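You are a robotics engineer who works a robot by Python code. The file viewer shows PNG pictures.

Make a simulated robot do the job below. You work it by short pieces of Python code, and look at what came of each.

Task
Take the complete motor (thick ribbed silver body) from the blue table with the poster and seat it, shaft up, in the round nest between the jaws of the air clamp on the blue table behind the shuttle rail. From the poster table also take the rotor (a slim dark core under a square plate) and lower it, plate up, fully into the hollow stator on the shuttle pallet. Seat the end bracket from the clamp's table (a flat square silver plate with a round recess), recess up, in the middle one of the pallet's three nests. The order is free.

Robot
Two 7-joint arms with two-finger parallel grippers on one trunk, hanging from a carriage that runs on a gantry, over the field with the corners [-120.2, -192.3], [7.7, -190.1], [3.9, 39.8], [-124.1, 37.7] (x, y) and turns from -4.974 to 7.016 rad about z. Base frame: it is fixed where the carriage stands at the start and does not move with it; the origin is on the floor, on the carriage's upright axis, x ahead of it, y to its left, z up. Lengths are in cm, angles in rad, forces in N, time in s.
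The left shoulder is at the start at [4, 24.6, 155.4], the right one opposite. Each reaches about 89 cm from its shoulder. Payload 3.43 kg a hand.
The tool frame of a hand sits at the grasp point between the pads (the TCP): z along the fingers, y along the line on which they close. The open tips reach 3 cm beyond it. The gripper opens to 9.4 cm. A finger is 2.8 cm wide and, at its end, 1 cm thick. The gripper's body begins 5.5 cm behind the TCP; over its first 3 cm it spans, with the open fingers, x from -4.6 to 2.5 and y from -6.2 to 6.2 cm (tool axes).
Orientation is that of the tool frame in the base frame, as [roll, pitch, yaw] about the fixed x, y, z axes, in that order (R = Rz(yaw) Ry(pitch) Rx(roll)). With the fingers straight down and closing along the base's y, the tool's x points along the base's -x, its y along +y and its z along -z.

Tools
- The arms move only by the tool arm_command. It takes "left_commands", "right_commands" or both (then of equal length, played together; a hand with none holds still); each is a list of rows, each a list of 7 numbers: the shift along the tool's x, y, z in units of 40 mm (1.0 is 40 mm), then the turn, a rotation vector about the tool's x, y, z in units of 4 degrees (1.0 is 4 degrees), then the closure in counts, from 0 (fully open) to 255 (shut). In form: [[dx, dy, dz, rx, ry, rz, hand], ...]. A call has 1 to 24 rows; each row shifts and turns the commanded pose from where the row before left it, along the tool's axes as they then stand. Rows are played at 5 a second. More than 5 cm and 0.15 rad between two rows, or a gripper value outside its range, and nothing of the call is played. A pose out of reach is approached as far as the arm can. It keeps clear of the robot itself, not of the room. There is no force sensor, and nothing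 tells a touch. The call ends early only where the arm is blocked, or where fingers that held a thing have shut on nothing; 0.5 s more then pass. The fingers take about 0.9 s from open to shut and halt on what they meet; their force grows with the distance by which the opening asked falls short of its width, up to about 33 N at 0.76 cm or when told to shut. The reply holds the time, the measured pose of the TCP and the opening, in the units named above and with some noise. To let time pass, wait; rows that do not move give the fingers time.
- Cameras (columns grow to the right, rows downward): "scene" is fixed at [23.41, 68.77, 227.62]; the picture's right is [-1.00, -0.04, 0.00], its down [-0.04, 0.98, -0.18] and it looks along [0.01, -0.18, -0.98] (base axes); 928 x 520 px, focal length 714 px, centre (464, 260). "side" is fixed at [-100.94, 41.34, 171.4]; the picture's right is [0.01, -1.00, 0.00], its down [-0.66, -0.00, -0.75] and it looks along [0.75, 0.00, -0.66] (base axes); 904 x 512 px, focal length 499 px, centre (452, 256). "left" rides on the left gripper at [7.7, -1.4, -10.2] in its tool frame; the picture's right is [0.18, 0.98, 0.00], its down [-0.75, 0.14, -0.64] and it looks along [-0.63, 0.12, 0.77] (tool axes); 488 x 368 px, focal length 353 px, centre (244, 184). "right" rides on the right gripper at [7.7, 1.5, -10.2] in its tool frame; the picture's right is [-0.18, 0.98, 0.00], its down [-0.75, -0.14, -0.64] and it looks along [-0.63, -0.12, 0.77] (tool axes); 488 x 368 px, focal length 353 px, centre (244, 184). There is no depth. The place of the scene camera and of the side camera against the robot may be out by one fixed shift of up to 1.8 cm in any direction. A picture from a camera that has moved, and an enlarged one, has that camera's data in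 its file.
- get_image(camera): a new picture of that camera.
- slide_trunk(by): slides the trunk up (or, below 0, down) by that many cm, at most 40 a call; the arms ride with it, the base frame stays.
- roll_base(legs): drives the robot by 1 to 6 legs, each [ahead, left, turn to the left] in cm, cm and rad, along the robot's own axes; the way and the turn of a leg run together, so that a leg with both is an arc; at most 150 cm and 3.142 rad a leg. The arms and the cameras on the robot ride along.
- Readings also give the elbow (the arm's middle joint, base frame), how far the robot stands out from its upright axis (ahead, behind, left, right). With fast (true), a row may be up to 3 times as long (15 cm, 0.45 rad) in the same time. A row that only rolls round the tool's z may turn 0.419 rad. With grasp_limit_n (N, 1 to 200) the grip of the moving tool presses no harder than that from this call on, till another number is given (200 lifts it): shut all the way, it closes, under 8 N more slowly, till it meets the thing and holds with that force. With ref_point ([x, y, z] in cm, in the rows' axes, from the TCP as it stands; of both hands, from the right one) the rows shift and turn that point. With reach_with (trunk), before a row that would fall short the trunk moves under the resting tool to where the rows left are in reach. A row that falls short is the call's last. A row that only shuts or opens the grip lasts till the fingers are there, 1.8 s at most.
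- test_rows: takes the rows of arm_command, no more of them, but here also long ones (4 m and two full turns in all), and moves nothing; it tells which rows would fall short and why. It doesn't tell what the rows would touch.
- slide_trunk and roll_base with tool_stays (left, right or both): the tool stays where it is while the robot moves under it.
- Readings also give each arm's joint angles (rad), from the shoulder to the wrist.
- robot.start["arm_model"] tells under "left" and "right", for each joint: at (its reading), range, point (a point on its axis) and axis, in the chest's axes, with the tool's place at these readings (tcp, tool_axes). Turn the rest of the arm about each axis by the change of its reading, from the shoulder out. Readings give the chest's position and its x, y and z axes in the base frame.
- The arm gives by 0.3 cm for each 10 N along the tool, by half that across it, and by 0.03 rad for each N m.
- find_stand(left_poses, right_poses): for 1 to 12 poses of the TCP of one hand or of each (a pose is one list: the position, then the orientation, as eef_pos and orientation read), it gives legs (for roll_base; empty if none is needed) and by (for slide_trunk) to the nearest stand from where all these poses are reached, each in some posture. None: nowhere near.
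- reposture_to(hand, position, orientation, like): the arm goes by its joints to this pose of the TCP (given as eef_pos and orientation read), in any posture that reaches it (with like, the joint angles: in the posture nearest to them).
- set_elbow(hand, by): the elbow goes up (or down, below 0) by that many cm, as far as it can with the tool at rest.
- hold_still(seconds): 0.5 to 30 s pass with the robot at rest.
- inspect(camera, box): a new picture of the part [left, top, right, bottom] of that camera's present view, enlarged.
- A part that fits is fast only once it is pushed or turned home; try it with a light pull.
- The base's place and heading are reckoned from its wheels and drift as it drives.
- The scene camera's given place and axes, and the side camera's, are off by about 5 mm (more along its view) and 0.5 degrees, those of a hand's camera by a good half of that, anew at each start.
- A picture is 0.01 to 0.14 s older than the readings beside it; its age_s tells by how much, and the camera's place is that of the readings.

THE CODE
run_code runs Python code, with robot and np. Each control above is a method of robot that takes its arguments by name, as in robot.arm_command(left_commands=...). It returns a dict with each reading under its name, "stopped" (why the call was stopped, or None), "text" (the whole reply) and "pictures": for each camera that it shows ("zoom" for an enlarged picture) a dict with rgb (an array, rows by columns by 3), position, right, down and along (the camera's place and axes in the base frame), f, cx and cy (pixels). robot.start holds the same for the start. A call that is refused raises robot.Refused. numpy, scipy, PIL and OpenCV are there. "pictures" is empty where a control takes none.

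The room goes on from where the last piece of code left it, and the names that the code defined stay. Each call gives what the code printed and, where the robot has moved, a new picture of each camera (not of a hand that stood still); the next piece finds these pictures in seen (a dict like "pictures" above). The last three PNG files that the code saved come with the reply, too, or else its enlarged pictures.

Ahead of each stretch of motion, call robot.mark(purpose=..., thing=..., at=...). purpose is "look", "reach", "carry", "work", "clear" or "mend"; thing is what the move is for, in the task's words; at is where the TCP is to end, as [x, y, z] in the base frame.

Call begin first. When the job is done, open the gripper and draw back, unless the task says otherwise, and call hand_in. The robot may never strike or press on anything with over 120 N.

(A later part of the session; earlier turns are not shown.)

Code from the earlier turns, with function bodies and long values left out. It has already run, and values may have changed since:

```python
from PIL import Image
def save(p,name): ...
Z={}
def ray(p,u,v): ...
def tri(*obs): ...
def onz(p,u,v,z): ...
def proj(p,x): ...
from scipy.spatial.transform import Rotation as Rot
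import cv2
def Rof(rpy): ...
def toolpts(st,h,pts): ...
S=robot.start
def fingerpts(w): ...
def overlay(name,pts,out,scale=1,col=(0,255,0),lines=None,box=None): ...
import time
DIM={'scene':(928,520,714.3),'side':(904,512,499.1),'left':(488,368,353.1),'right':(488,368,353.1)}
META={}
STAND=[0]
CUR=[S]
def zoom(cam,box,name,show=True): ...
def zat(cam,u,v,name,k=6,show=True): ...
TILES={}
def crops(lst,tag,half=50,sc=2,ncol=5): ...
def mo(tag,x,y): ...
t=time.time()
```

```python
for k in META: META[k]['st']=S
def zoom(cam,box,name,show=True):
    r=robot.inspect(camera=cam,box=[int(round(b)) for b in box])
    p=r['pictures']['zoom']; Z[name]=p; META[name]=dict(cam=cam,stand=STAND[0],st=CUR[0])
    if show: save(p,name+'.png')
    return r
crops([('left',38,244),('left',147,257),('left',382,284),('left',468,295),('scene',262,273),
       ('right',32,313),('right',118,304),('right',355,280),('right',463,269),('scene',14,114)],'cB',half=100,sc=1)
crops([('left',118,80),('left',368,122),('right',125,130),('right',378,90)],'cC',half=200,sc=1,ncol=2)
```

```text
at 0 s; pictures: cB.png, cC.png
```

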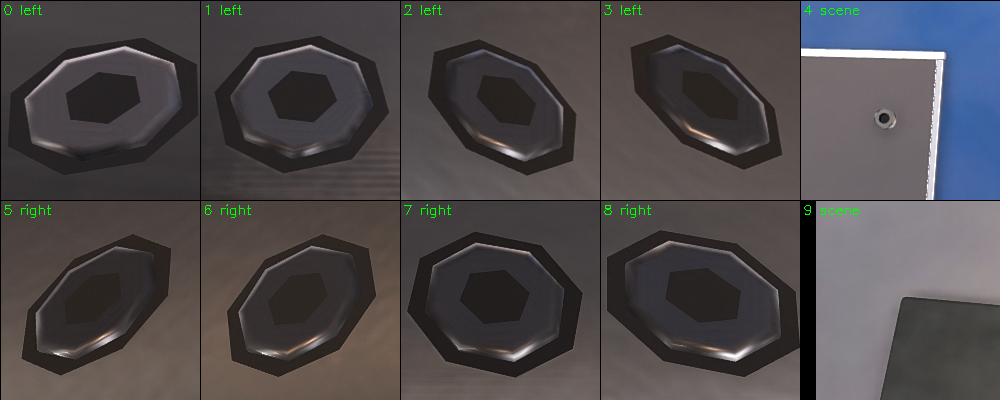

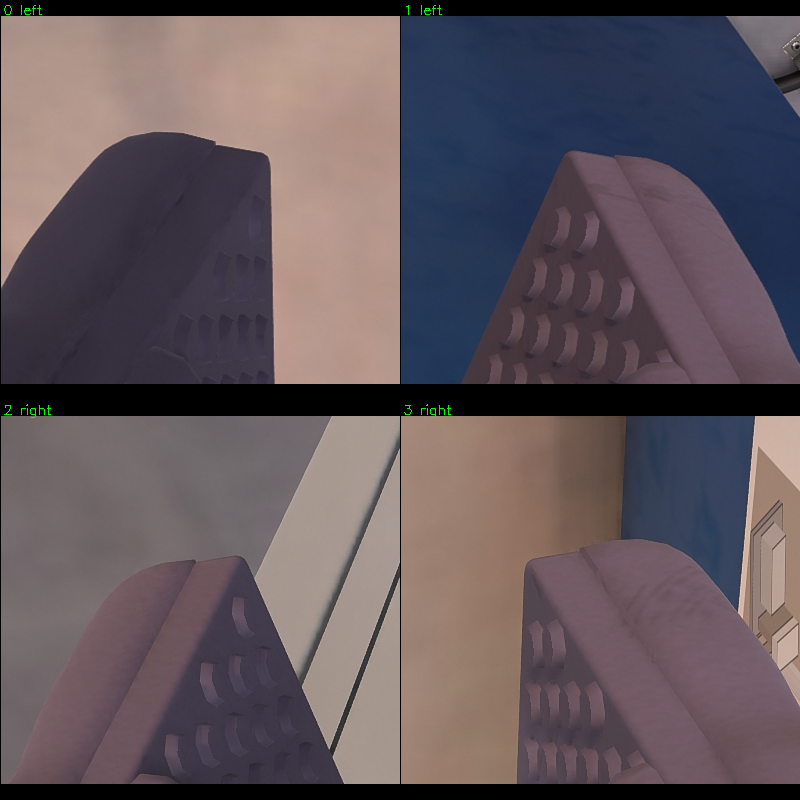

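```python
for n in ['0_left','cA0','cA1','cB0','0_right','cB5','cB6']: print(n,Z[n]['position'],Z[n]['along'],Z[n]['right'])
from scipy.optimize import least_squares
OBS=[]  # (pt, picname,u,v,sigma_px)
def ob(pt,*os,s=1.5):
    for o in os: OBS.append((pt,o[0],o[1],o[2],s))
ob('pal_s1',mo('cA',86,112),('s_lh',169,255)); ob('pal_s2',mo('cA',301,118),('s_lh',162,440),('d_pallet2',352,108))
ob('ped1',mo('cA',502,107),mo('cA',97,314),mo('cA',90,492)); ob('ped2',mo('cA',695,106),mo('cA',291,302),mo('cA',311,497))
ob('ped3',mo('cA',513,311),mo('cA',482,483)); ob('ped4',mo('cA',709,299),mo('cA',710,489))
ob('mat1',mo('cA',912,100),mo('cA',907,303),mo('cA',894,504),mo('cA',316,703),s=2.5)
ob('mat2',mo('cA',95,699),mo('cA',517,711),s=2.5)
ob('tab1',mo('cA',702,709),mo('cB',884,118),('d_motor2',733,473)); ob('tab2',mo('cA',900,700),('s_motor',712,368),('d_motor2',378,477))
ob('m_tip',('s_motor',451,149),('d_motor2',543,153))
for n,a,b in [('m1',(416,88),(605,177)),('m2',(546,91),(603,229)),('m3',(534,221),(489,229)),('m4',(404,218),(494,177)),
              ('r1',(396,293),(411,60)),('r2',(536,296),(403,112)),('r3',(523,440),(284,113)),('r4',(382,436),(295,60)),('r_tip',(432,366),(341,33))]:
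    ob(n,('s_motor',)+a,('d_motor2',)+b)
for n,a,b in [('n1',(299,141),(489,90)),('n2',(431,144),(483,190)),('n3',(434,247),(386,190)),('n4',(302,244),(398,90)),
              ('b1',(624,297),(324,358)),('b2',(725,349),(262,452)),('b3',(681,448),(168,406)),('b4',(579,397),(233,316))]:
    ob(n,('s_clamp',)+a,('d_clamp',)+b)
for n,a,b in [('p1',(374,135),(514,341)),('p2',(569,140),(527,452)),('p3',(567,331),(374,452)),('p4',(371,326),(365,341)),
              ('st1',(254,83),(509,142)),('st2',(286,229),(402,160)),('st3',(135,260),(371,89))]:
    ob(n,('s_pallet2',)+a,('d_pallet2',)+b)
# tool points
TP0=dict(sx=(2.5,.3),sz=(-6.5,1),sy1=(4.0,1),sy2=(2.2,1),fx=(1.35,.06),fy=(4.76,.06),fz=(3.0,.05))
def tpt(n,P):
    k,sg=n
    if k=='s1':return np.array([P['sx'],sg*P['sy1'],P['sz']])
    if k=='s2':return np.array([P['sx'],sg*P['sy2'],P['sz']])
    if k=='f':return np.array([P['fx'],sg*P['fy'],P['fz']])
    if k=='fo':return np.array([0,sg*5.7,2.7])
ob(('left','s1',-1),mo('cB',103,98),s=4);ob(('left','s2',-1),mo('cB',302,97),s=4);ob(('left','s2',1),mo('cB',506,100),s=4);ob(('left','s1',1),mo('cB',710,99),s=4)
ob(('right','s1',-1),mo('cB',93,299),s=4);ob(('right','s2',-1),mo('cB',298,299),s=4);ob(('right','s2',1),mo('cB',495,297),s=4);ob(('right','s1',1),mo('cB',703,295),s=4)
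ob(('left','f',-1),mo('cC',270,153),s=4);ob(('left','f',1),mo('cC',567,149),s=4);ob(('right','f',-1),mo('cC',244,554),s=4);ob(('right','f',1),mo('cC',526,558),s=4)
ob(('left','s1',1),('d_lh',335,263));ob(('left','s2',1),('d_lh',376,263));ob(('left','s2',-1),('d_lh',475,263));ob(('left','s1',-1),('d_lh',515,263))
ob(('left','f',1),('d_lh',317,450),s=2);ob(('left','f',-1),('d_lh',527,450),s=2)
ob(('right','s1',1),('d_rh',354,349));ob(('right','s2',1),('d_rh',381,349));ob(('right','s2',-1),('d_rh',448,350));ob(('right','s1',-1),('d_rh',475,350))
ob(('left','fo',1),('s_lh',420,396),s=5);ob(('right','fo',1),('s_rh',447,380),s=5)
def camR(p): 
    M=np.stack([p['right'],p['down'],p['along']],1);U,_,V=np.linalg.svd(M);return U@V
BASE={0:np.zeros(3)}
CAL={}
def drift(k,C):
    if k==0 or ('st',k) not in C: return np.eye(3),np.zeros(3)
    d=C[('st',k)];R=Rot.from_rotvec([0,0,d[2]]).as_matrix();b=np.array([BASE[k][0],BASE[k][1],0])
    return R,b-R@b+np.array([d[0],d[1],0])
def campose(name,C):
    p=Z[name];m=META[name];c=m['cam'];R=camR(p);o=np.array(p['position'],float)
    e=C[c];o=o+R@e[:3];R=R@Rot.from_rotvec(e[3:]).as_matrix()
    if c in('scene','side'): o=o+C['shift']
    else:
        Rd,td=drift(m['stand'],C);o=Rd@o+td;R=Rd@R
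    return o,R
def cp(name):
    o,R=campose(name,CAL);p=Z[name]
    return dict(position=o,right=R[:,0],down=R[:,1],along=R[:,2],f=p['f'],cx=p['cx'],cy=p['cy'],rgb=p['rgb'])
NOM={}
for h,sg in(('left',-1),('right',1)):
    NOM[h]=(np.array([7.72,sg*1.45,-10.25]),np.diag([-1,1,-1.]).T@camR(Z['0_'+h]))
    print(h,NOM[h][1].round(4))
def tool_from_pic(p,h):
    R=camR(p)@NOM[h][1].T;return np.array(p['position'])-R@NOM[h][0],R
S['tool']={h:tool_from_pic(Z['0_'+h],h) for h in NOM}
print(S['tool'])
W={}
def solve(verbose=True):
    keys=[];x0=[];pm=[];ps=[]
    def add(k,v,m,s):
        keys.append((k,len(x0),len(v)));x0.extend(v);pm.extend(m);ps.extend(s)
    for c in('scene','side'):add(c,CAL.get(c,np.zeros(6)),[0]*6,[.4,.4,.8]+[.006]*3)
    for c in('left','right'):add(c,CAL.get(c,np.zeros(6)),[0]*6,[.2,.2,.4]+[.0035]*3)
    add('shift',CAL.get('shift',np.zeros(3)),[0]*3,[.9]*3)
    for k in BASE:
        if k: add(('st',k),CAL.get(('st',k),np.zeros(3)),[0]*3,[2,2,.03])
    for k,(m,s) in TP0.items():add(('tp',k),CAL.get(('tp',k),[m]),[m],[s])
    wn=sorted({o[0] for o in OBS if isinstance(o[0],str)})
    for n in wn:
        v=W[n] if n in W else tri(*[(o[1],o[2],o[3]) for o in OBS if o[0]==n])[0]
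        add(('w',n),v,v,[50]*3)
    pm=np.array(pm);ps=np.array(ps);pics=sorted({o[1] for o in OBS})
    def un(x):return {k:x[i:i+n] for k,i,n in keys}
    def res(x):
        C=un(x);P={k:C[('tp',k)][0] for k in TP0};cams={n:campose(n,C) for n in pics};r=[]
        for pt,n,u,v,s in OBS:
            if isinstance(pt,str):X=C[('w',pt)]
            else:
                t,R=META[n]['st']['tool'][pt[0]];Rd,td=drift(META[n]['stand'],C);X=Rd@(t+R@tpt(pt[1:],P))+td
            o,R=cams[n];q=(X-o)@R;p=Z[n]
            r+= [(p['cx']+p['f']*q[0]/q[2]-u)/s,(p['cy']+p['f']*q[1]/q[2]-v)/s]
        return np.concatenate([r,(x-pm)/ps])
    sol=least_squares(res,np.array(x0,float),x_scale=np.minimum(ps,1),loss='soft_l1',f_scale=2,max_nfev=40)
    C=un(sol.x);CAL.update(C);sd=un(np.sqrt(np.diag(np.linalg.inv(sol.jac.T@sol.jac))))
    for n in wn:W[n]=C[('w',n)]
    r=sol.fun[:2*len(OBS)].reshape(-1,2)
    print('rms',np.sqrt((r**2).mean()).round(2),'bad',[(o[0],o[1],e.round(1).tolist()) for o,e in zip(OBS,r) if np.abs(e).max()>2.5])
    for k in C:
        if verbose or k[0]=='st' : print(k,C[k].round(4 if k[0]!='w' else 2),'+-',sd[k].round(3 if k[0]!='w' else 2))
    return sd
np.set_printoptions(suppress=True,linewidth=160)
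sd=solve()
```

```text
0_left [ 18.81  36.48 119.47] [ 0.6321  0.119  -0.7656] [-1.845e-01  9.828e-01  4.000e-04]
cA0 [ 18.81  36.48 119.47] [ 0.6321  0.119  -0.7656] [-1.845e-01  9.828e-01  4.000e-04]
cA1 [ 18.81  36.48 119.47] [ 0.6321  0.119  -0.7656] [-1.845e-01  9.828e-01  4.000e-04]
cB0 [ 18.81  36.48 119.47] [ 0.6321  0.119  -0.7656] [-1.845e-01  9.828e-01  4.000e-04]
0_right [ 31.09   5.44 112.8 ] [ 0.632  -0.1182 -0.7659] [ 1.830e-01  9.831e-01 -6.000e-04]
cB5 [ 31.09   5.44 112.8 ] [ 0.632  -0.1182 -0.7659] [ 1.830e-01  9.831e-01 -6.000e-04]
cB6 [ 31.09   5.44 112.8 ] [ 0.632  -0.1182 -0.7659] [ 1.830e-01  9.831e-01 -6.000e-04]
left [[ 1.845e-01 -7.526e-01 -6.321e-01]
 [ 9.828e-01  1.411e-01  1.190e-01]
 [-4.000e-04 -6.433e-01  7.657e-01]]
right [[-1.830e-01 -7.531e-01 -6.320e-01]
 [ 9.831e-01 -1.397e-01 -1.182e-01]
 [ 7.000e-04 -6.429e-01  7.659e-01]]
{'left': (array([ 26.53,  37.93, 109.22]), array([[-1.00000000e+00, -2.38716389e-16,  3.09702772e-16],
       [ 2.38716389e-16,  1.00000000e+00,  7.59771611e-17],
       [ 3.09702772e-16, -7.59771611e-17, -1.00000000e+00]])), 'right': (array([ 38.81,   3.99, 102.55]), array([[-1.00000000e+00,  6.66116838e-17,  4.04276229e-17],
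       [-6.66116838e-17,  1.00000000e+00,  6.23342835e-17],
       [ 4.04276229e-17, -6.23342835e-17, -1.00000000e+00]]))}
rms 19.9 bad [('mat1', 'cA4', [-19.1, -3.3]), ('mat1', 'cA9', [-1.2, 281.2]), ('mat1', 'cA14', [15.5, -17.3])]
scene [ 0.2572 -0.066  -0.5481 -0.0087 -0.0044 -0.0008] +- [0.376 0.316 0.504 0.002 0.003 0.002]
side [0.0238 0.235  0.7959 0.0063 0.0009 0.0007] +- [0.313 0.361 0.547 0.003 0.002 0.001]
left [ 0.0159  0.1805  0.0989  0.0035 -0.0029 -0.0015] +- [0.023 0.063 0.092 0.002 0.002 0.001]
right [-0.2391 -0.1646  0.0847  0.0085 -0.0007 -0.0036] +- [0.023 0.066 0.093 0.003 0.002 0.002]
shift [-1.8775 -0.3901 -0.8221] +- [0.495 0.334 0.504]
('tp', 'sx') [2.4803] +- [0.073]
('tp', 'sz') [-6.4541] +- [0.083]
('tp', 'sy1') [3.916] +- [0.031]
('tp', 'sy2') [2.1486] +- [0.018]
('tp', 'fx') [1.3604] +- [0.054]
('tp', 'fy') [4.7867] +- [0.028]
('tp', 'fz') [3.0024] +- [0.049]
('w', 'b1') [-40.99  61.54  64.83] +- [0.22 0.13 0.26]
('w', 'b2') [-46.57  64.16  64.79] +- [0.23 0.14 0.27]
('w', 'b3') [-43.95  69.74  64.85] +- [0.23 0.14 0.26]
('w', 'b4') [-38.36  67.16  64.79] +- [0.22 0.13 0.25]
('w', 'm1') [83.98 54.51 77.9 ] +- [0.27 0.15 0.3 ]
('w', 'm2') [76.62 54.32 77.86] +- [0.24 0.15 0.28]
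('w', 'm3') [76.51 61.69 77.91] +- [0.24 0.16 0.28]
('w', 'm4') [83.8  61.88 77.98] +- [0.27 0.17 0.3 ]
('w', 'm_tip') [80.17 58.16 81.47] +- [0.25 0.15 0.28]
('w', 'mat1') [104.74  30.98  14.19] +- [0.69 0.39 1.16]
('w', 'mat2') [110.72 -10.09   3.26] +- [1.21 0.34 1.22]
('w', 'n1') [-22.7   53.6   65.24] +- [0.19 0.11 0.23]
('w', 'n2') [-30.14  53.42  65.27] +- [0.2  0.12 0.24]
('w', 'n3') [-30.21  59.23  65.35] +- [0.2  0.12 0.24]
('w', 'n4') [-22.81  59.35  65.33] +- [0.19 0.12 0.23]
('w', 'p1') [16.58 25.15 49.49] +- [0.17 0.1  0.25]
('w', 'p2') [ 8.24 25.01 49.43] +- [0.17 0.1  0.24]
('w', 'p3') [ 8.1  33.32 49.53] +- [0.17 0.1  0.24]
('w', 'p4') [16.41 33.5  49.62] +- [0.17 0.09 0.24]
('w', 'pal_s1') [40.46 25.17 45.45] +- [0.23 0.15 0.66]
('w', 'pal_s2') [40.14 33.52 46.22] +- [0.19 0.1  0.3 ]
('w', 'ped1') [32.82 61.85 62.88] +- [0.14 0.11 0.19]
('w', 'ped2') [32.59 77.47 62.83] +- [0.15 0.14 0.19]
('w', 'ped3') [17.21 61.58 62.84] +- [0.15 0.1  0.19]
('w', 'ped4') [16.93 77.2  62.81] +- [0.17 0.13 0.19]
('w', 'r1') [79.54 66.2  88.1 ] +- [0.24 0.16 0.26]
('w', 'r2') [72.28 66.01 87.98] +- [0.21 0.15 0.24]
('w', 'r3') [72.2  73.38 87.93] +- [0.21 0.17 0.25]
('w', 'r4') [79.41 73.53 88.15] +- [0.24 0.18 0.27]
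('w', 'r_tip') [75.87 69.84 91.51] +- [0.22 0.16 0.25]
('w', 'st1') [21.77 25.71 59.81] +- [0.15 0.09 0.21]
('w', 'st2') [20.24 31.68 59.82] +- [0.15 0.08 0.21]
('w', 'st3') [26.24 33.19 59.79] +- [0.15 0.08 0.22]
('w', 'tab1') [70.57 45.84 63.11] +- [0.23 0.12 0.27]
('w', 'tab2') [70.18 69.51 63.08] +- [0.23 0.18 0.27]
at 0 s; pictures: none, as the robot has not moved
```

```python
OBS[:]=[(('mat2',)+o[1:]) if (o[0]=='mat1' and o[1]=='cA9') else o for o in OBS]
for i in range(3):
    r=robot.get_image(camera='right');print(r['text'],{a:b for a,b in r['pictures']['right'].items() if a!='rgb'})
sd=solve()
print(S['text'])
```

```text
taken {'position': array([ 31.09,   5.44, 112.8 ]), 'right': array([ 0.183 ,  0.9831, -0.0006]), 'down': array([ 0.7531, -0.1397,  0.6429]), 'along': array([ 0.632 , -0.1182, -0.7659]), 'f': 353.1, 'cx': 244.0, 'cy': 184.0, 'age_s': 0.045}
taken {'position': array([ 31.09,   5.44, 112.8 ]), 'right': array([ 0.183 ,  0.9831, -0.0006]), 'down': array([ 0.7531, -0.1397,  0.6429]), 'along': array([ 0.632 , -0.1182, -0.7659]), 'f': 353.1, 'cx': 244.0, 'cy': 184.0, 'age_s': 0.045}
taken {'position': array([ 31.09,   5.44, 112.8 ]), 'right': array([ 0.183 ,  0.9831, -0.0006]), 'down': array([ 0.7531, -0.1397,  0.6429]), 'along': array([ 0.632 , -0.1182, -0.7659]), 'f': 353.1, 'cx': 244.0, 'cy': 184.0, 'age_s': 0.045}
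rms 0.22 bad []
scene [ 0.1628  0.0845 -0.4477 -0.0072 -0.0013 -0.0001] +- [0.357 0.311 0.49  0.002 0.003 0.002]
side [0.1496 0.2531 0.4995 0.0059 0.0006 0.0018] +- [0.313 0.359 0.509 0.002 0.002 0.001]
left [-0.0015  0.1626  0.0947  0.0033 -0.0013 -0.0021] +- [0.021 0.061 0.091 0.002 0.001 0.001]
right [-0.2138 -0.2247  0.0842  0.0025 -0.0031 -0.0019] +- [0.022 0.061 0.091 0.002 0.002 0.002]
shift [-1.5436 -0.2662 -0.9742] +- [0.449 0.325 0.49 ]
('tp', 'sx') [2.4775] +- [0.071]
('tp', 'sz') [-6.4329] +- [0.081]
('tp', 'sy1') [3.9336] +- [0.03]
('tp', 'sy2') [2.1589] +- [0.017]
('tp', 'fx') [1.3595] +- [0.054]
('tp', 'fy') [4.7817] +- [0.028]
('tp', 'fz') [2.9917] +- [0.049]
('w', 'b1') [-40.97  61.62  64.92] +- [0.21 0.13 0.24]
('w', 'b2') [-46.54  64.24  64.88] +- [0.22 0.13 0.25]
('w', 'b3') [-43.91  69.82  64.93] +- [0.22 0.13 0.24]
('w', 'b4') [-38.32  67.23  64.87] +- [0.21 0.13 0.23]
('w', 'm1') [83.74 54.5  78.01] +- [0.25 0.15 0.28]
('w', 'm2') [76.41 54.32 77.97] +- [0.22 0.14 0.26]
('w', 'm3') [76.3  61.67 78.02] +- [0.22 0.15 0.26]
('w', 'm4') [83.55 61.85 78.11] +- [0.24 0.16 0.28]
('w', 'm_tip') [79.95 58.15 81.58] +- [0.23 0.15 0.26]
('w', 'mat1') [115.81  33.99   0.85] +- [0.75 0.23 0.84]
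('w', 'mat2') [113.45 -10.82   0.87] +- [0.6  0.25 0.76]
('w', 'n1') [-22.7   53.67  65.32] +- [0.18 0.11 0.22]
('w', 'n2') [-30.13  53.5   65.36] +- [0.19 0.11 0.22]
('w', 'n3') [-30.19  59.3   65.43] +- [0.19 0.12 0.22]
('w', 'n4') [-22.79  59.42  65.41] +- [0.18 0.11 0.22]
('w', 'p1') [16.45 25.22 49.63] +- [0.15 0.09 0.24]
('w', 'p2') [ 8.13 25.09 49.57] +- [0.15 0.09 0.23]
('w', 'p3') [ 8.   33.39 49.66] +- [0.15 0.09 0.23]
('w', 'p4') [16.3  33.56 49.76] +- [0.15 0.09 0.23]
('w', 'pal_s1') [40.19 25.41 46.41] +- [0.2  0.13 0.59]
('w', 'pal_s2') [40.04 33.59 46.41] +- [0.16 0.09 0.27]
('w', 'ped1') [32.75 61.86 62.99] +- [0.13 0.11 0.18]
('w', 'ped2') [32.5  77.45 62.97] +- [0.13 0.14 0.18]
('w', 'ped3') [17.16 61.61 62.93] +- [0.14 0.1  0.19]
('w', 'ped4') [16.9  77.2  62.91] +- [0.15 0.13 0.19]
('w', 'r1') [79.35 66.16 88.2 ] +- [0.22 0.16 0.24]
('w', 'r2') [72.12 65.99 88.06] +- [0.19 0.15 0.23]
('w', 'r3') [72.05 73.33 88.03] +- [0.19 0.16 0.23]
('w', 'r4') [79.22 73.48 88.26] +- [0.22 0.17 0.25]
('w', 'r_tip') [75.71 69.81 91.6 ] +- [0.2  0.16 0.23]
('w', 'st1') [21.66 25.78 59.9 ] +- [0.13 0.08 0.2 ]
('w', 'st2') [20.14 31.74 59.91] +- [0.13 0.08 0.2 ]
('w', 'st3') [26.13 33.25 59.89] +- [0.14 0.08 0.21]
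('w', 'tab1') [70.32 45.88 63.35] +- [0.2  0.11 0.25]
('w', 'tab2') [69.93 69.48 63.32] +- [0.21 0.17 0.24]
time_s: 0.0
left_eef_pos: [26.56, 37.81, 109.16]
left_orientation: [-3.141, 0.001, -3.141]
left_width: 9.41
left_joint angles: [-0.384, -0.054, 0.351, 2.183, 0.342, -1.817, -0.679]
left_elbow: [-5.9, 23.85, 122.91]
right_eef_pos: [39.08, 3.85, 102.47]
right_orientation: [-3.141, 0.001, 3.141]
right_width: 9.4
right_joint angles: [0.134, -0.112, -0.656, 1.452, -0.094, -1.627, 0.759]
right_elbow: [10.89, -18.89, 122.65]
trunk travel left (down, up): [-70.7, 7.4]
robot x, y, heading: [-0.17, -0.04, 0.001]
stands out: [44.4, 13.1, 44.1, 30.9]
chest position: [0.02, 0.04, 155.35]
chest axes: [[1.0, 0.0, 0.0], [0.0, 1.0, 0.0], [0.0, 0.0, 1.0]]
at 0 s; pictures: none, as the robot has not moved
```

```python
def circ(c,r,n=72): 
    a=np.linspace(0,2*np.pi,n+1);return np.array(c)+np.stack([r*np.cos(a),r*np.sin(a),0*a],1)
def rsq(c,w,rc,yaw):
    P=[]
    for k in range(4):
        a=np.linspace(k*np.pi/2,(k+1)*np.pi/2,10);cx,cy=np.sign(np.cos(a[5]))*(w/2-rc),np.sign(np.sin(a[5]))*(w/2-rc)
        P+=[[cx+rc*np.cos(t),cy+rc*np.sin(t),0] for t in a]
    P.append(P[0]);return np.array(c)+np.array(P)@Rot.from_rotvec([0,0,yaw]).as_matrix().T
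def ov(name,lines,out,scale=2,box=None,pts=(),col=(0,255,0)):
    Z['_']=cp(name);overlay('_',pts,out,scale,col,lines,box)
def onplane(name,u,v,ax,val):
    o,d=ray(cp(name),u,v);return (o+d*(val-o[ax])/d[ax]).round(2)
def cen(*n):return np.mean([W[k] for k in n],0)
M=cen('m1','m2','m3','m4');Rr=cen('r1','r2','r3','r4');N=cen('n1','n2','n3','n4');B=cen('b1','b2','b3','b4');P=cen('p1','p2','p3','p4');ST=cen('st1','st3')
print(M,Rr,N,B,P,ST)
print('motor flange front',onplane('d_motor2',545,236,0,M[0]-4.5),onplane('d_motor2',545,248,0,M[0]-4.5),'L/R',onplane('d_motor2',475,228,2,78),onplane('d_motor2',616,228,2,78))
print('motor bracket top/bottom',onplane('d_motor2',555,376,0,M[0]-4.15),onplane('d_motor2',555,391,0,M[0]-4.15))
print('rotor core L/R',onplane('d_motor2',321,170,0,Rr[0]),onplane('d_motor2',390,170,0,Rr[0]),'bottom',onplane('d_motor2',360,224,0,Rr[0]-2.1),'chuck top',onplane('d_motor2',363,235,0,Rr[0]))
print('ring',[onplane('s_clamp',u,v,2,65.5) for u,v in[(315,193),(421,195),(367,141),(368,247),(308,193),(426,195)]])
ov('d_motor2',[rsq(M,9,.9,.022),rsq(Rr,9,.9,.022)],'o1.png',3,[250,10,660,460])
ov('d_clamp',[circ([N[0],N[1],65.5],3.0),rsq(B,8.3,2.5,0.022+np.radians(36))],'o2.png',3,[130,60,530,500])
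```

```text
[80.00046605 58.08508365 78.02827226] [75.6835397  69.74063112 88.1380545 ] [-26.45183659  56.4724741   65.37654186] [-42.43453361  65.72617209  64.90109775] [12.21786265 29.31649988 49.6549798 ] [23.89500871 29.51400498 59.89575312]
motor flange front [75.5  57.95 77.95] [75.5 58.  77.1] L/R [76.5  62.57 78.  ] [76.52 53.4  78.  ]
motor bracket top/bottom [75.85 57.89 67.48] [75.85 57.95 66.33]
rotor core L/R [75.68 72.03 82.46] [75.68 67.62 82.46] bottom [73.58 69.55 79.77] chuck top [75.68 69.78 77.91]
ring [array([-23.52,  56.54,  65.5 ]), array([-29.48,  56.41,  65.5 ]), array([-26.48,  53.49,  65.5 ]), array([-26.47,  59.44,  65.5 ]), array([-23.13,  56.56,  65.5 ]), array([-29.76,  56.4 ,  65.5 ])]
at 0 s; pictures: o1.png, o2.png
```

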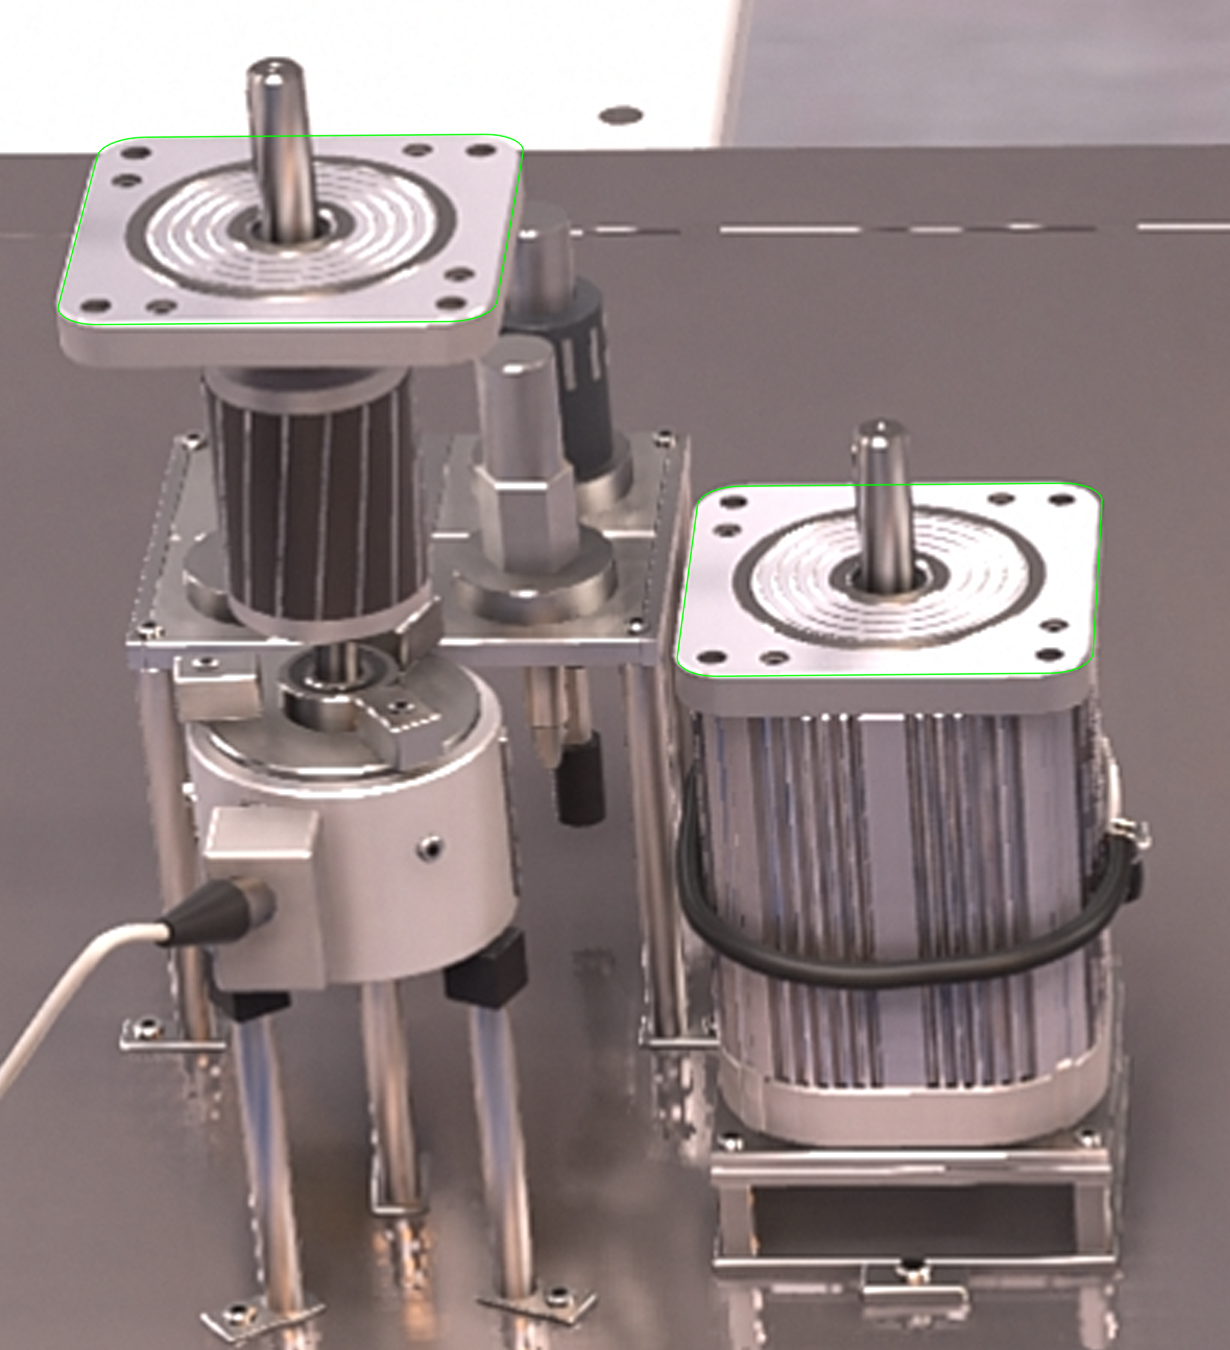

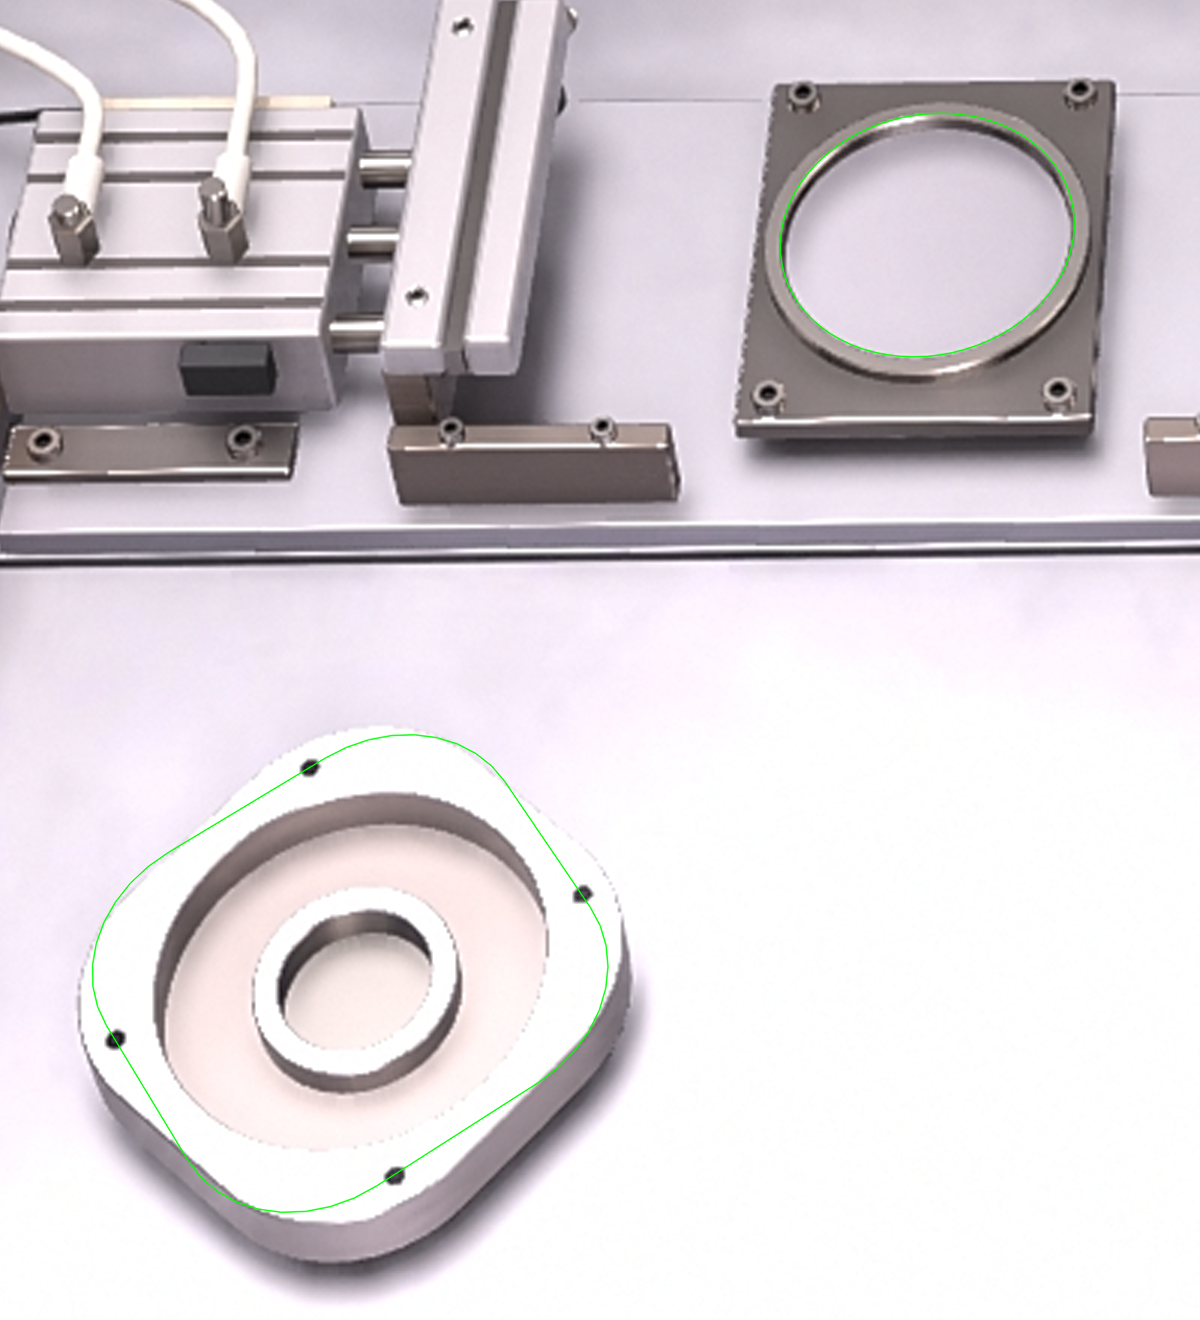

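```python
YW=0.022
o=[np.pi,0,-np.pi/2+YW]
print(robot.find_stand(right_poses=[[75.7,69.7,89]+o,[75.7,69.7,100]+o,[80,58.1,79]+o,[80,58.1,90]+o]))
def ctri(*obs): return tri(*[(cp(n),u,v) for n,u,v in obs])
print('tool tops',ctri(('s_motor',299,309),('d_motor2',421,127)),ctri(('s_motor',199,305),('d_motor2',428,82)))
print('pole',onplane('0_side',554,329,2,0.5),onplane('0_scene',403,160,2,.5))
print('actuator corner',ctri(('0_scene',700,425),('0_side',313,372)))
print('pendant stand',ctri(('0_scene',437,482),('0_side',286,243)))
zat('scene',751,383,'s_br',show=False);zat('side',346,437,'d_br',show=False);zat('scene',681,339,'s_ne',show=False);zat('side',392,375,'d_ne',show=False)
ov('s_br',[rsq(B,8.6,2.7,np.radians(51.7)),circ(B,3.65),circ(B,1.4)],'o1.png',3,[300,100,630,420])
ov('d_br',[rsq(B,8.6,2.7,np.radians(51.7)),rsq(B-[0,0,1.2],8.6,2.7,np.radians(51.7)),circ(B,3.65)],'o2.png',3,[300,120,610,400])
ov('d_pallet2',[rsq(ST,8.6,2.7,YW),circ(ST,3.65),circ(ST-[0,0,1.2],2.3)],'o3.png',4,[330,50,550,320])
```

```text
{'stopped': None, 'text': 'legs: [[3.54, 39.84, 0.0], [0.0, 0.0, 1.571]]\nby: -40.0', 'legs': [[3.54, 39.84, 0.0], [0.0, 0.0, 1.571]], 'by': -40.0, 'pictures': {}}
tool tops (array([88.23, 67.11, 79.44]), [0.01, 0.01]) (array([93.35, 67.09, 80.31]), [0.02, 0.02])
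pole [44.84 -3.65  0.5 ] [45.1  -3.42  0.5 ]
actuator corner (array([-29.1 ,  75.09,  69.68]), [0.08, 0.08])
pendant stand (array([25.87, 93.03, 65.6 ]), [3.36, 3.36])
at 0 s; pictures: scene, side, o1.png, o2.png, o3.png
```

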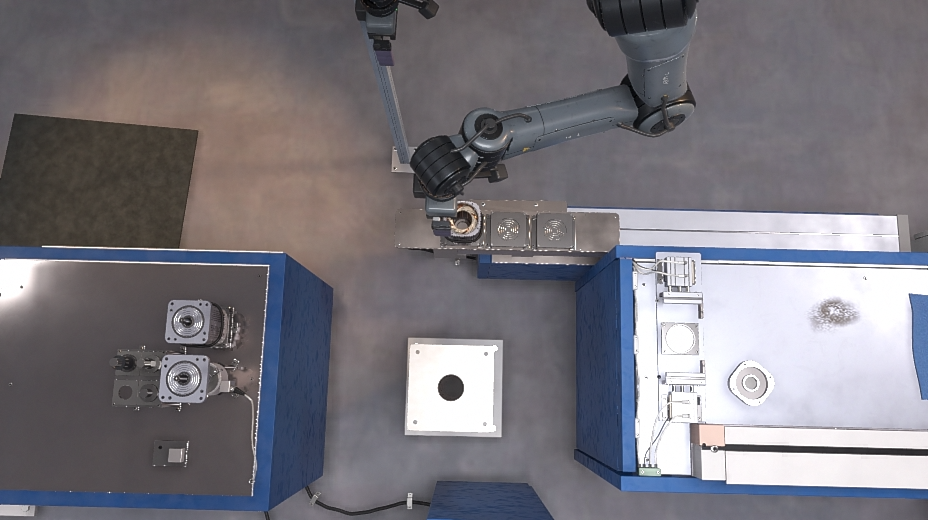

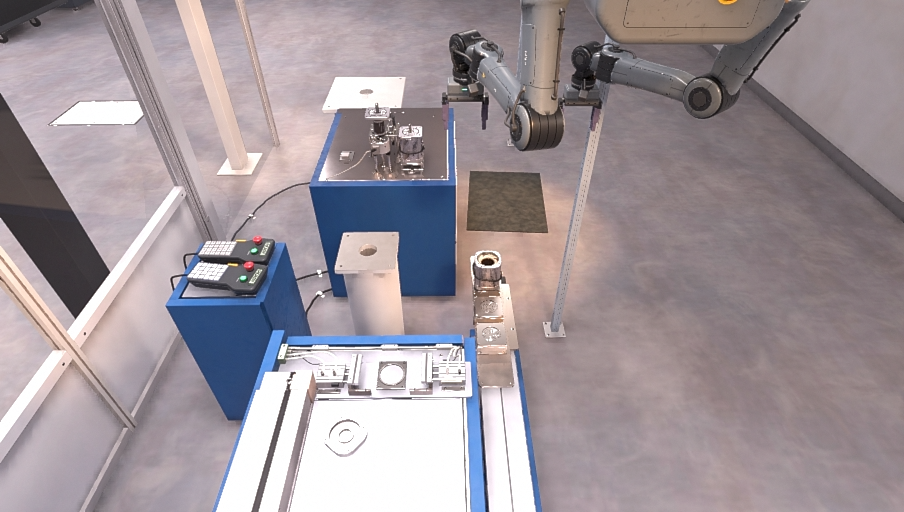

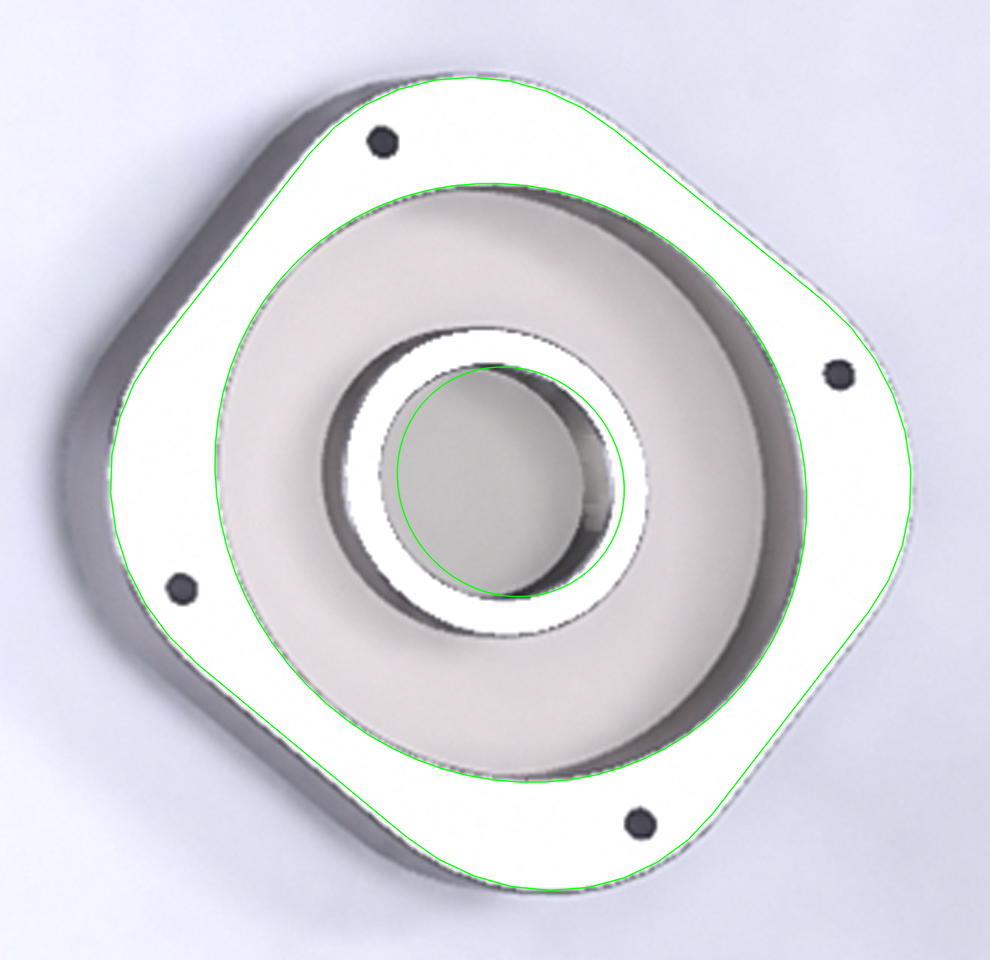

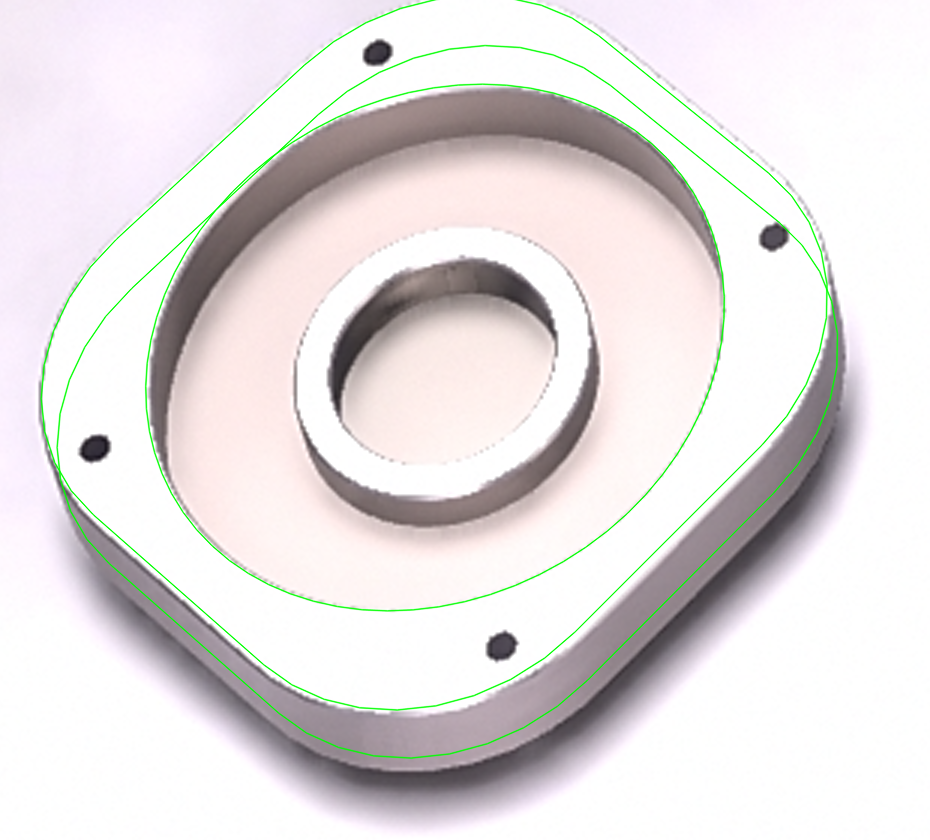

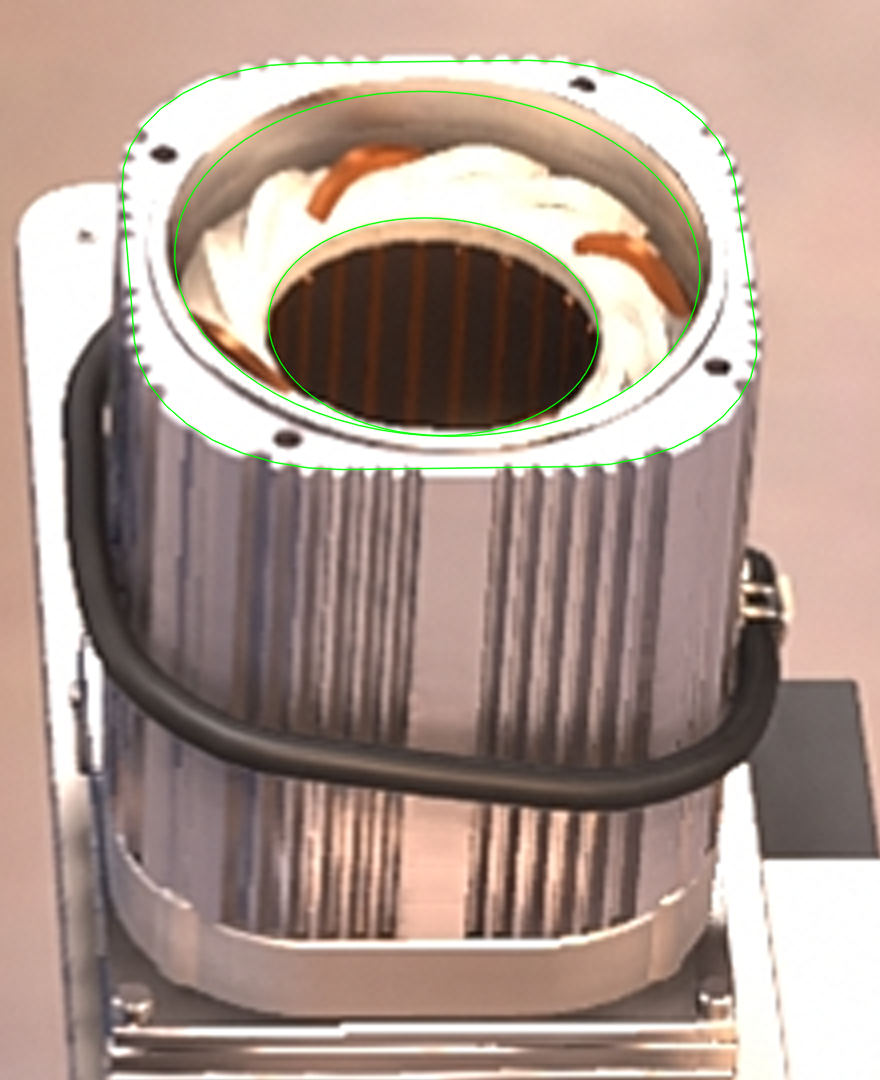

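```python
AM=S['arm_model']
def fk(h,q):
    m=AM[h];R=np.eye(3);t=np.zeros(3);pts=[]
    for i in range(7):
        p=np.array(m['point'][i]);a=np.array(m['axis'][i]);a=a/np.linalg.norm(a)
        pts.append(R@p+t)
        Ri=Rot.from_rotvec(a*(q[i]-m['at'][i])).as_matrix()
        t=t+R@(p-Ri@p);R=R@Ri
    return R@np.array(m['tcp'])+t,R@np.array(m['tool_axes']).T,np.array(pts)
def Rz(a):return Rot.from_rotvec([0,0,a]).as_matrix()
def ik(h,base,zc,pos,R,q0=None):
    m=AM[h];rg=np.array(m['range']);q0=np.array(m['at'] if q0 is None else q0)
    Rb=Rz(base[2]);c=np.array([base[0],base[1],zc]);pc=Rb.T@(np.array(pos)-c);Rc=Rb.T@R
    def f(q):
        p,Rq,_=fk(h,q);return np.concatenate([p-pc,30*Rot.from_matrix(Rq@Rc.T).as_rotvec(),.1*(q-q0)])
    s=least_squares(f,np.clip(q0,rg[:,0]+.06,rg[:,1]-.06),bounds=(rg[:,0]+.05,rg[:,1]-.05))
    return s.x.round(2),round(float(np.linalg.norm(s.fun[:6])),2),(Rb@fk(h,s.x)[2][3]+c).round(0)
R0=Rof([np.pi,0,-np.pi/2+YW])
for zc in(130,125):
  print(zc)
  for base,ps in [((2.5,38,np.pi/2),[[75.7,69.7,100],[75.7,69.7,89],[80,58.1,79]]),((-8,2,np.pi/2),[[24,29.5,95],[24,29.5,75],[24,29.5,62]]),((-38,20,np.pi/2),[[-26.5,56.5,90],[-26.5,56.5,78],[-42.4,65.7,66.5]]),((-15,0,np.pi/2),[[12.2,29.3,75],[12.2,29.3,52.5]])]:
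    for p in ps: print(base[:2],p,*ik('right',base,zc,p,R0))
print(onplane('s_clamp',227,349,2,63.3),ctri(('s_clamp',273,43),('d_clamp',640,62)))
```

```text
130
(2.5, 38) [75.7, 69.7, 100] [ 0.35  0.54  0.96  1.39 -0.   -1.96 -1.07] 2.99 [ 47.  53. 104.]
(2.5, 38) [75.7, 69.7, 89] [ 0.35  0.47  1.14  1.21 -0.6  -1.82 -0.62] 0.0 [ 45.  53. 103.]
(2.5, 38) [80, 58.1, 79] [-0.11  1.04  0.44  0.61 -1.26 -0.53  0.36] 0.0 [ 57.  43. 114.]
(-8, 2) [24, 29.5, 95] [-0.4  -0.12  0.28  2.46  0.   -1.96 -0.33] 3.61 [13. -4. 98.]
(-8, 2) [24, 29.5, 75] [-0.39 -0.16  0.4   1.97 -0.44 -1.55 -0.01] 0.0 [12. -4. 98.]
(-8, 2) [24, 29.5, 62] [-0.32  0.25  0.05  1.49 -0.59 -1.1   0.55] 0.0 [25. -1. 98.]
(-38, 20) [-26.5, 56.5, 90] [-0.08  0.03 -0.38  2.08  0.   -1.96  0.36] 1.51 [-13.  24.  96.]
(-38, 20) [-26.5, 56.5, 78] [-0.13  0.02 -0.32  1.81 -0.19 -1.69  0.49] 0.0 [-14.  23.  96.]
(-38, 20) [-42.4, 65.7, 66.5] [ 0.41 -0.24 -0.58  0.74 -0.1  -1.21  0.69] 0.0 [-23.  39. 101.]
(-15, 0) [12.2, 29.3, 75] [-0.39 -0.08  0.19  1.96 -0.38 -1.56  0.15] 0.0 [ 8. -6. 98.]
(-15, 0) [12.2, 29.3, 52.5] [-0.07  0.27 -0.32  1.02 -0.35 -0.83  0.58] 0.0 [18.  5. 97.]
125
(2.5, 38) [75.7, 69.7, 100] [ 0.39  0.58  0.94  1.39 -0.   -1.96 -1.07] 5.93 [ 48.  54. 101.]
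(2.5, 38) [75.7, 69.7, 89] [ 0.4   0.47  1.13  1.32 -0.49 -1.95 -0.73] 0.0 [45. 54. 99.]
(2.5, 38) [80, 58.1, 79] [ 0.17  0.56  1.39  1.06 -0.86 -1.67 -0.59] 0.0 [48. 47. 98.]
(-8, 2) [24, 29.5, 95] [-0.36 -0.11  0.28  2.46 -0.   -1.96 -0.33] 7.59 [14. -3. 92.]
(-8, 2) [24, 29.5, 75] [-0.39 -0.2   0.38  2.12 -0.26 -1.69 -0.19] 0.0 [11. -4. 93.]
(-8, 2) [24, 29.5, 62] [-0.37  0.09  0.24  1.68 -0.65 -1.29  0.42] 0.0 [21. -3. 93.]
(-38, 20) [-26.5, 56.5, 90] [-0.1   0.04 -0.38  2.18  0.   -1.96  0.36] 4.75 [-13.  24.  91.]
(-38, 20) [-26.5, 56.5, 78] [-0.12 -0.   -0.32  1.94 -0.15 -1.83  0.44] 0.0 [-14.  23.  91.]
(-38, 20) [-42.4, 65.7, 66.5] [ 0.34 -0.2  -0.58  1.   -0.11 -1.39  0.7 ] 0.0 [-22.  37.  95.]
(-15, 0) [12.2, 29.3, 75] [-0.4  -0.11  0.18  2.1  -0.24 -1.7   0.01] 0.0 [ 6. -6. 93.]
(-15, 0) [12.2, 29.3, 52.5] [-0.19  0.27 -0.2   1.29 -0.42 -1.    0.59] 0.0 [18.  1. 92.]
[-19.1   65.38  63.3 ] (array([-20.98,  46.18,  65.41]), [1.96, 1.96])
at 0 s; pictures: none, as the robot has not moved
```

```python
NOM['left']=(np.array([7.72,-1.44,-10.24]),NOM['left'][1]);NOM['right']=(np.array([7.72,1.46,-10.24]),NOM['right'][1])
LOG=[]
def rec(r,quiet=False):
    st={k:v for k,v in r.items() if k not in('pictures','text')};st['id']=len(LOG);st['tool']={}
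    for h in('left','right'):
        p=r['pictures'].get(h)
        if p is None and h=='right': p=robot.get_image(camera=h)['pictures'][h]
        t=np.array(st[h+'_eef_pos']);R=Rof(st[h+'_orientation'])
        if p is not None:
            t2,R2=tool_from_pic(p,h);st[h+'_camtcp']=t2;t=(t+t2)/2;R=Rot.from_matrix([R,R2]).mean().as_matrix()
        st['tool'][h]=(t,R)
    LOG.append(st);CUR[0]=st
    if not quiet:
        print({k:st[k] for k in st if k.startswith('right') or k in('id','stopped','time_s','robot x, y, heading','chest position','left_eef_pos')})
        ex=[k for k in st if k not in S and k not in('id','left_camtcp','right_camtcp')]
        if ex or st['stopped']:print(r['text'])
    return st
S0=rec(S,True)
for k in META: META[k]['st']=S0
def toolpose(st,stand,h,C):
    t,R=st['tool'][h];e=C.get(('pn',st['id'],h))
    if e is not None:t=t+e[:3];R=Rot.from_rotvec(e[3:]).as_matrix()@R
    Rd,td=drift(stand,C);return Rd@t+td,Rd@R
def campose(name,C):
    p=Z[name];m=META[name];c=m['cam']
    if c in('scene','side'): R=camR(p);o=np.array(p['position'],float)+C['shift']
    else:
        t,Rt=toolpose(m['st'],m['stand'],c,C);o=t+Rt@NOM[c][0];R=Rt@NOM[c][1]
    e=C[c];return o+R@e[:3],R@Rot.from_rotvec(e[3:]).as_matrix()
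EXTRA=[]
def solve(verbose=False):
    keys=[];x0=[];pm=[];ps=[]
    def add(k,m,s,v=None):
        v=CAL.get(k,m) if v is None else v
        keys.append((k,len(x0),len(v)));x0.extend(v);pm.extend(m);ps.extend(s)
    for c in('scene','side'):add(c,[0]*6,[.4,.4,.8]+[.006]*3)
    for c in('left','right'):add(c,[0]*6,[.2,.2,.4]+[.0035]*3)
    add('shift',[0]*3,[.9]*3)
    for k in BASE:
        if k: add(('st',k),[0]*3,[2,2,.03])
    for k,(m,s) in TP0.items():add(('tp',k),[m],[s])
    pn={(META[o[1]]['st']['id'],META[o[1]]['cam']) for o in OBS if META[o[1]]['cam'] in NOM}|{(META[o[1]]['st']['id'],o[0][0]) for o in OBS if not isinstance(o[0],str)}
    for k in sorted(pn):add(('pn',)+k,[0]*6,[.07]*3+[.001]*3)
    wn=sorted({o[0] for o in OBS if isinstance(o[0],str)})
    for n in wn:
        v=W[n] if n in W else ctri(*[(o[1],o[2],o[3]) for o in OBS if o[0]==n])[0]
        add(('w',n),v,[50]*3,v)
    pm=np.array(pm);ps=np.array(ps);pics=sorted({o[1] for o in OBS})
    def un(x):return {k:x[i:i+n] for k,i,n in keys}
    def res(x):
        C=un(x);P={k:C[('tp',k)][0] for k in TP0};cams={};cc={};r=[];tc={}
        for n in pics:
            m=META[n];k=(m['cam'],m['st']['id'] if m['cam'] in NOM else 0)
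            if k not in cc:cc[k]=campose(n,C)
            cams[n]=cc[k]
        for pt,n,u,v,s in OBS:
            if isinstance(pt,str):X=C[('w',pt)]
            else:
                k=(META[n]['st']['id'],pt[0])
                if k not in tc:tc[k]=toolpose(META[n]['st'],META[n]['stand'],pt[0],C)
                t,R=tc[k];X=t+R@tpt(pt[1:],P)
            o,R=cams[n];q=(X-o)@R;p=Z[n]
            r+= [(p['cx']+p['f']*q[0]/q[2]-u)/s,(p['cy']+p['f']*q[1]/q[2]-v)/s]
        for f in EXTRA:r+=list(f(C))
        return np.concatenate([r,(x-pm)/ps])
    sol=least_squares(res,np.array(x0,float),x_scale=np.minimum(ps,1),loss='soft_l1',f_scale=2,max_nfev=40)
    C=un(sol.x);CAL.update(C);sd=un(np.sqrt(np.diag(np.linalg.inv(sol.jac.T@sol.jac))))
    for n in wn:W[n]=C[('w',n)]
    r=sol.fun[:2*len(OBS)].reshape(-1,2)
    print('rms',np.sqrt((r**2).mean()).round(2),'bad',[(o[0],o[1],e.round(1).tolist()) for o,e in zip(OBS,r) if np.abs(e).max()>2.5])
    for k in C:
        if verbose or k[0] in('st',) or isinstance(k,str): print(k,C[k].round(4 if k[0]!='w' else 2),'+-',sd[k].round(3 if k[0]!='w' else 2))
    return sd
def level(*n,s=.05): return lambda C:[(C[('w',k)][2]-np.mean([C[('w',j)][2] for j in n]))/s for k in n]
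EXTRA+=[level('m1','m2','m3','m4',s=.02),level('n1','n2','n3','n4',s=.02),level('p1','p2','p3','p4',s=.02),level('b1','b2','b3','b4',s=.02),level('ped1','ped2','ped3','ped4',s=.02),level('st1','st2','st3',s=.02)]
sd=solve()
def leg(to):
    x,y,h=CUR[0]['robot x, y, heading'];c=CUR[0]['chest position'];x=(x+c[0])/2;y=(y+c[1])/2
    d=Rz(-h)[:2,:2]@np.array([to[0]-x,to[1]-y]);th=to[2]-h
    k=1 if abs(th)<1e-4 else (th/2)/np.sin(th/2)
    v=k*Rz(-th/2)[:2,:2]@d;return [float(v[0]),float(v[1]),float(th)]
def newstand():
    STAND[0]+=1;BASE[STAND[0]]=np.array(CUR[0]['robot x, y, heading'])
robot.mark(purpose='reach',thing='rotor',at=[75.7,69.7,89.0])
l=leg([2.9,38.8,0.35]);print(l)
st=rec(robot.roll_base(legs=[l]))
```

```text
rms 0.24 bad []
scene [ 0.1893  0.1024 -0.3827 -0.0071 -0.0011 -0.0005] +- [0.364 0.315 0.52  0.002 0.003 0.002]
side [0.1773 0.2077 0.5467 0.0051 0.0005 0.0014] +- [0.318 0.36  0.533 0.002 0.002 0.002]
left [-0.0132  0.174   0.1019  0.0036 -0.0011 -0.0021] +- [0.022 0.062 0.094 0.002 0.002 0.001]
right [-0.2244 -0.2066  0.0927  0.0034 -0.0029 -0.0021] +- [0.022 0.062 0.094 0.002 0.002 0.002]
shift [-1.4434 -0.3313 -0.9297] +- [0.471 0.339 0.498]
[9.753223397865003, 37.876503189859925, 0.349]
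{'stopped': None, 'time_s': 2.7, 'left_eef_pos': [14.95, 83.6, 109.23], 'right_eef_pos': [38.38, 55.98, 102.52], 'right_orientation': [-3.141, 0.001, -2.79], 'right_width': 9.4, 'right_joint angles': [0.134, -0.11, -0.656, 1.452, -0.094, -1.627, 0.759], 'right_elbow': [19.64, 24.79, 122.46], 'robot x, y, heading': [2.99, 38.74, 0.353], 'chest position': [3.05, 38.94, 155.34], 'id': 1, 'right_camtcp': array([ 38.2344343 ,  55.77563607, 102.46139163])}
at 3 s; pictures: scene, right, left, side
```

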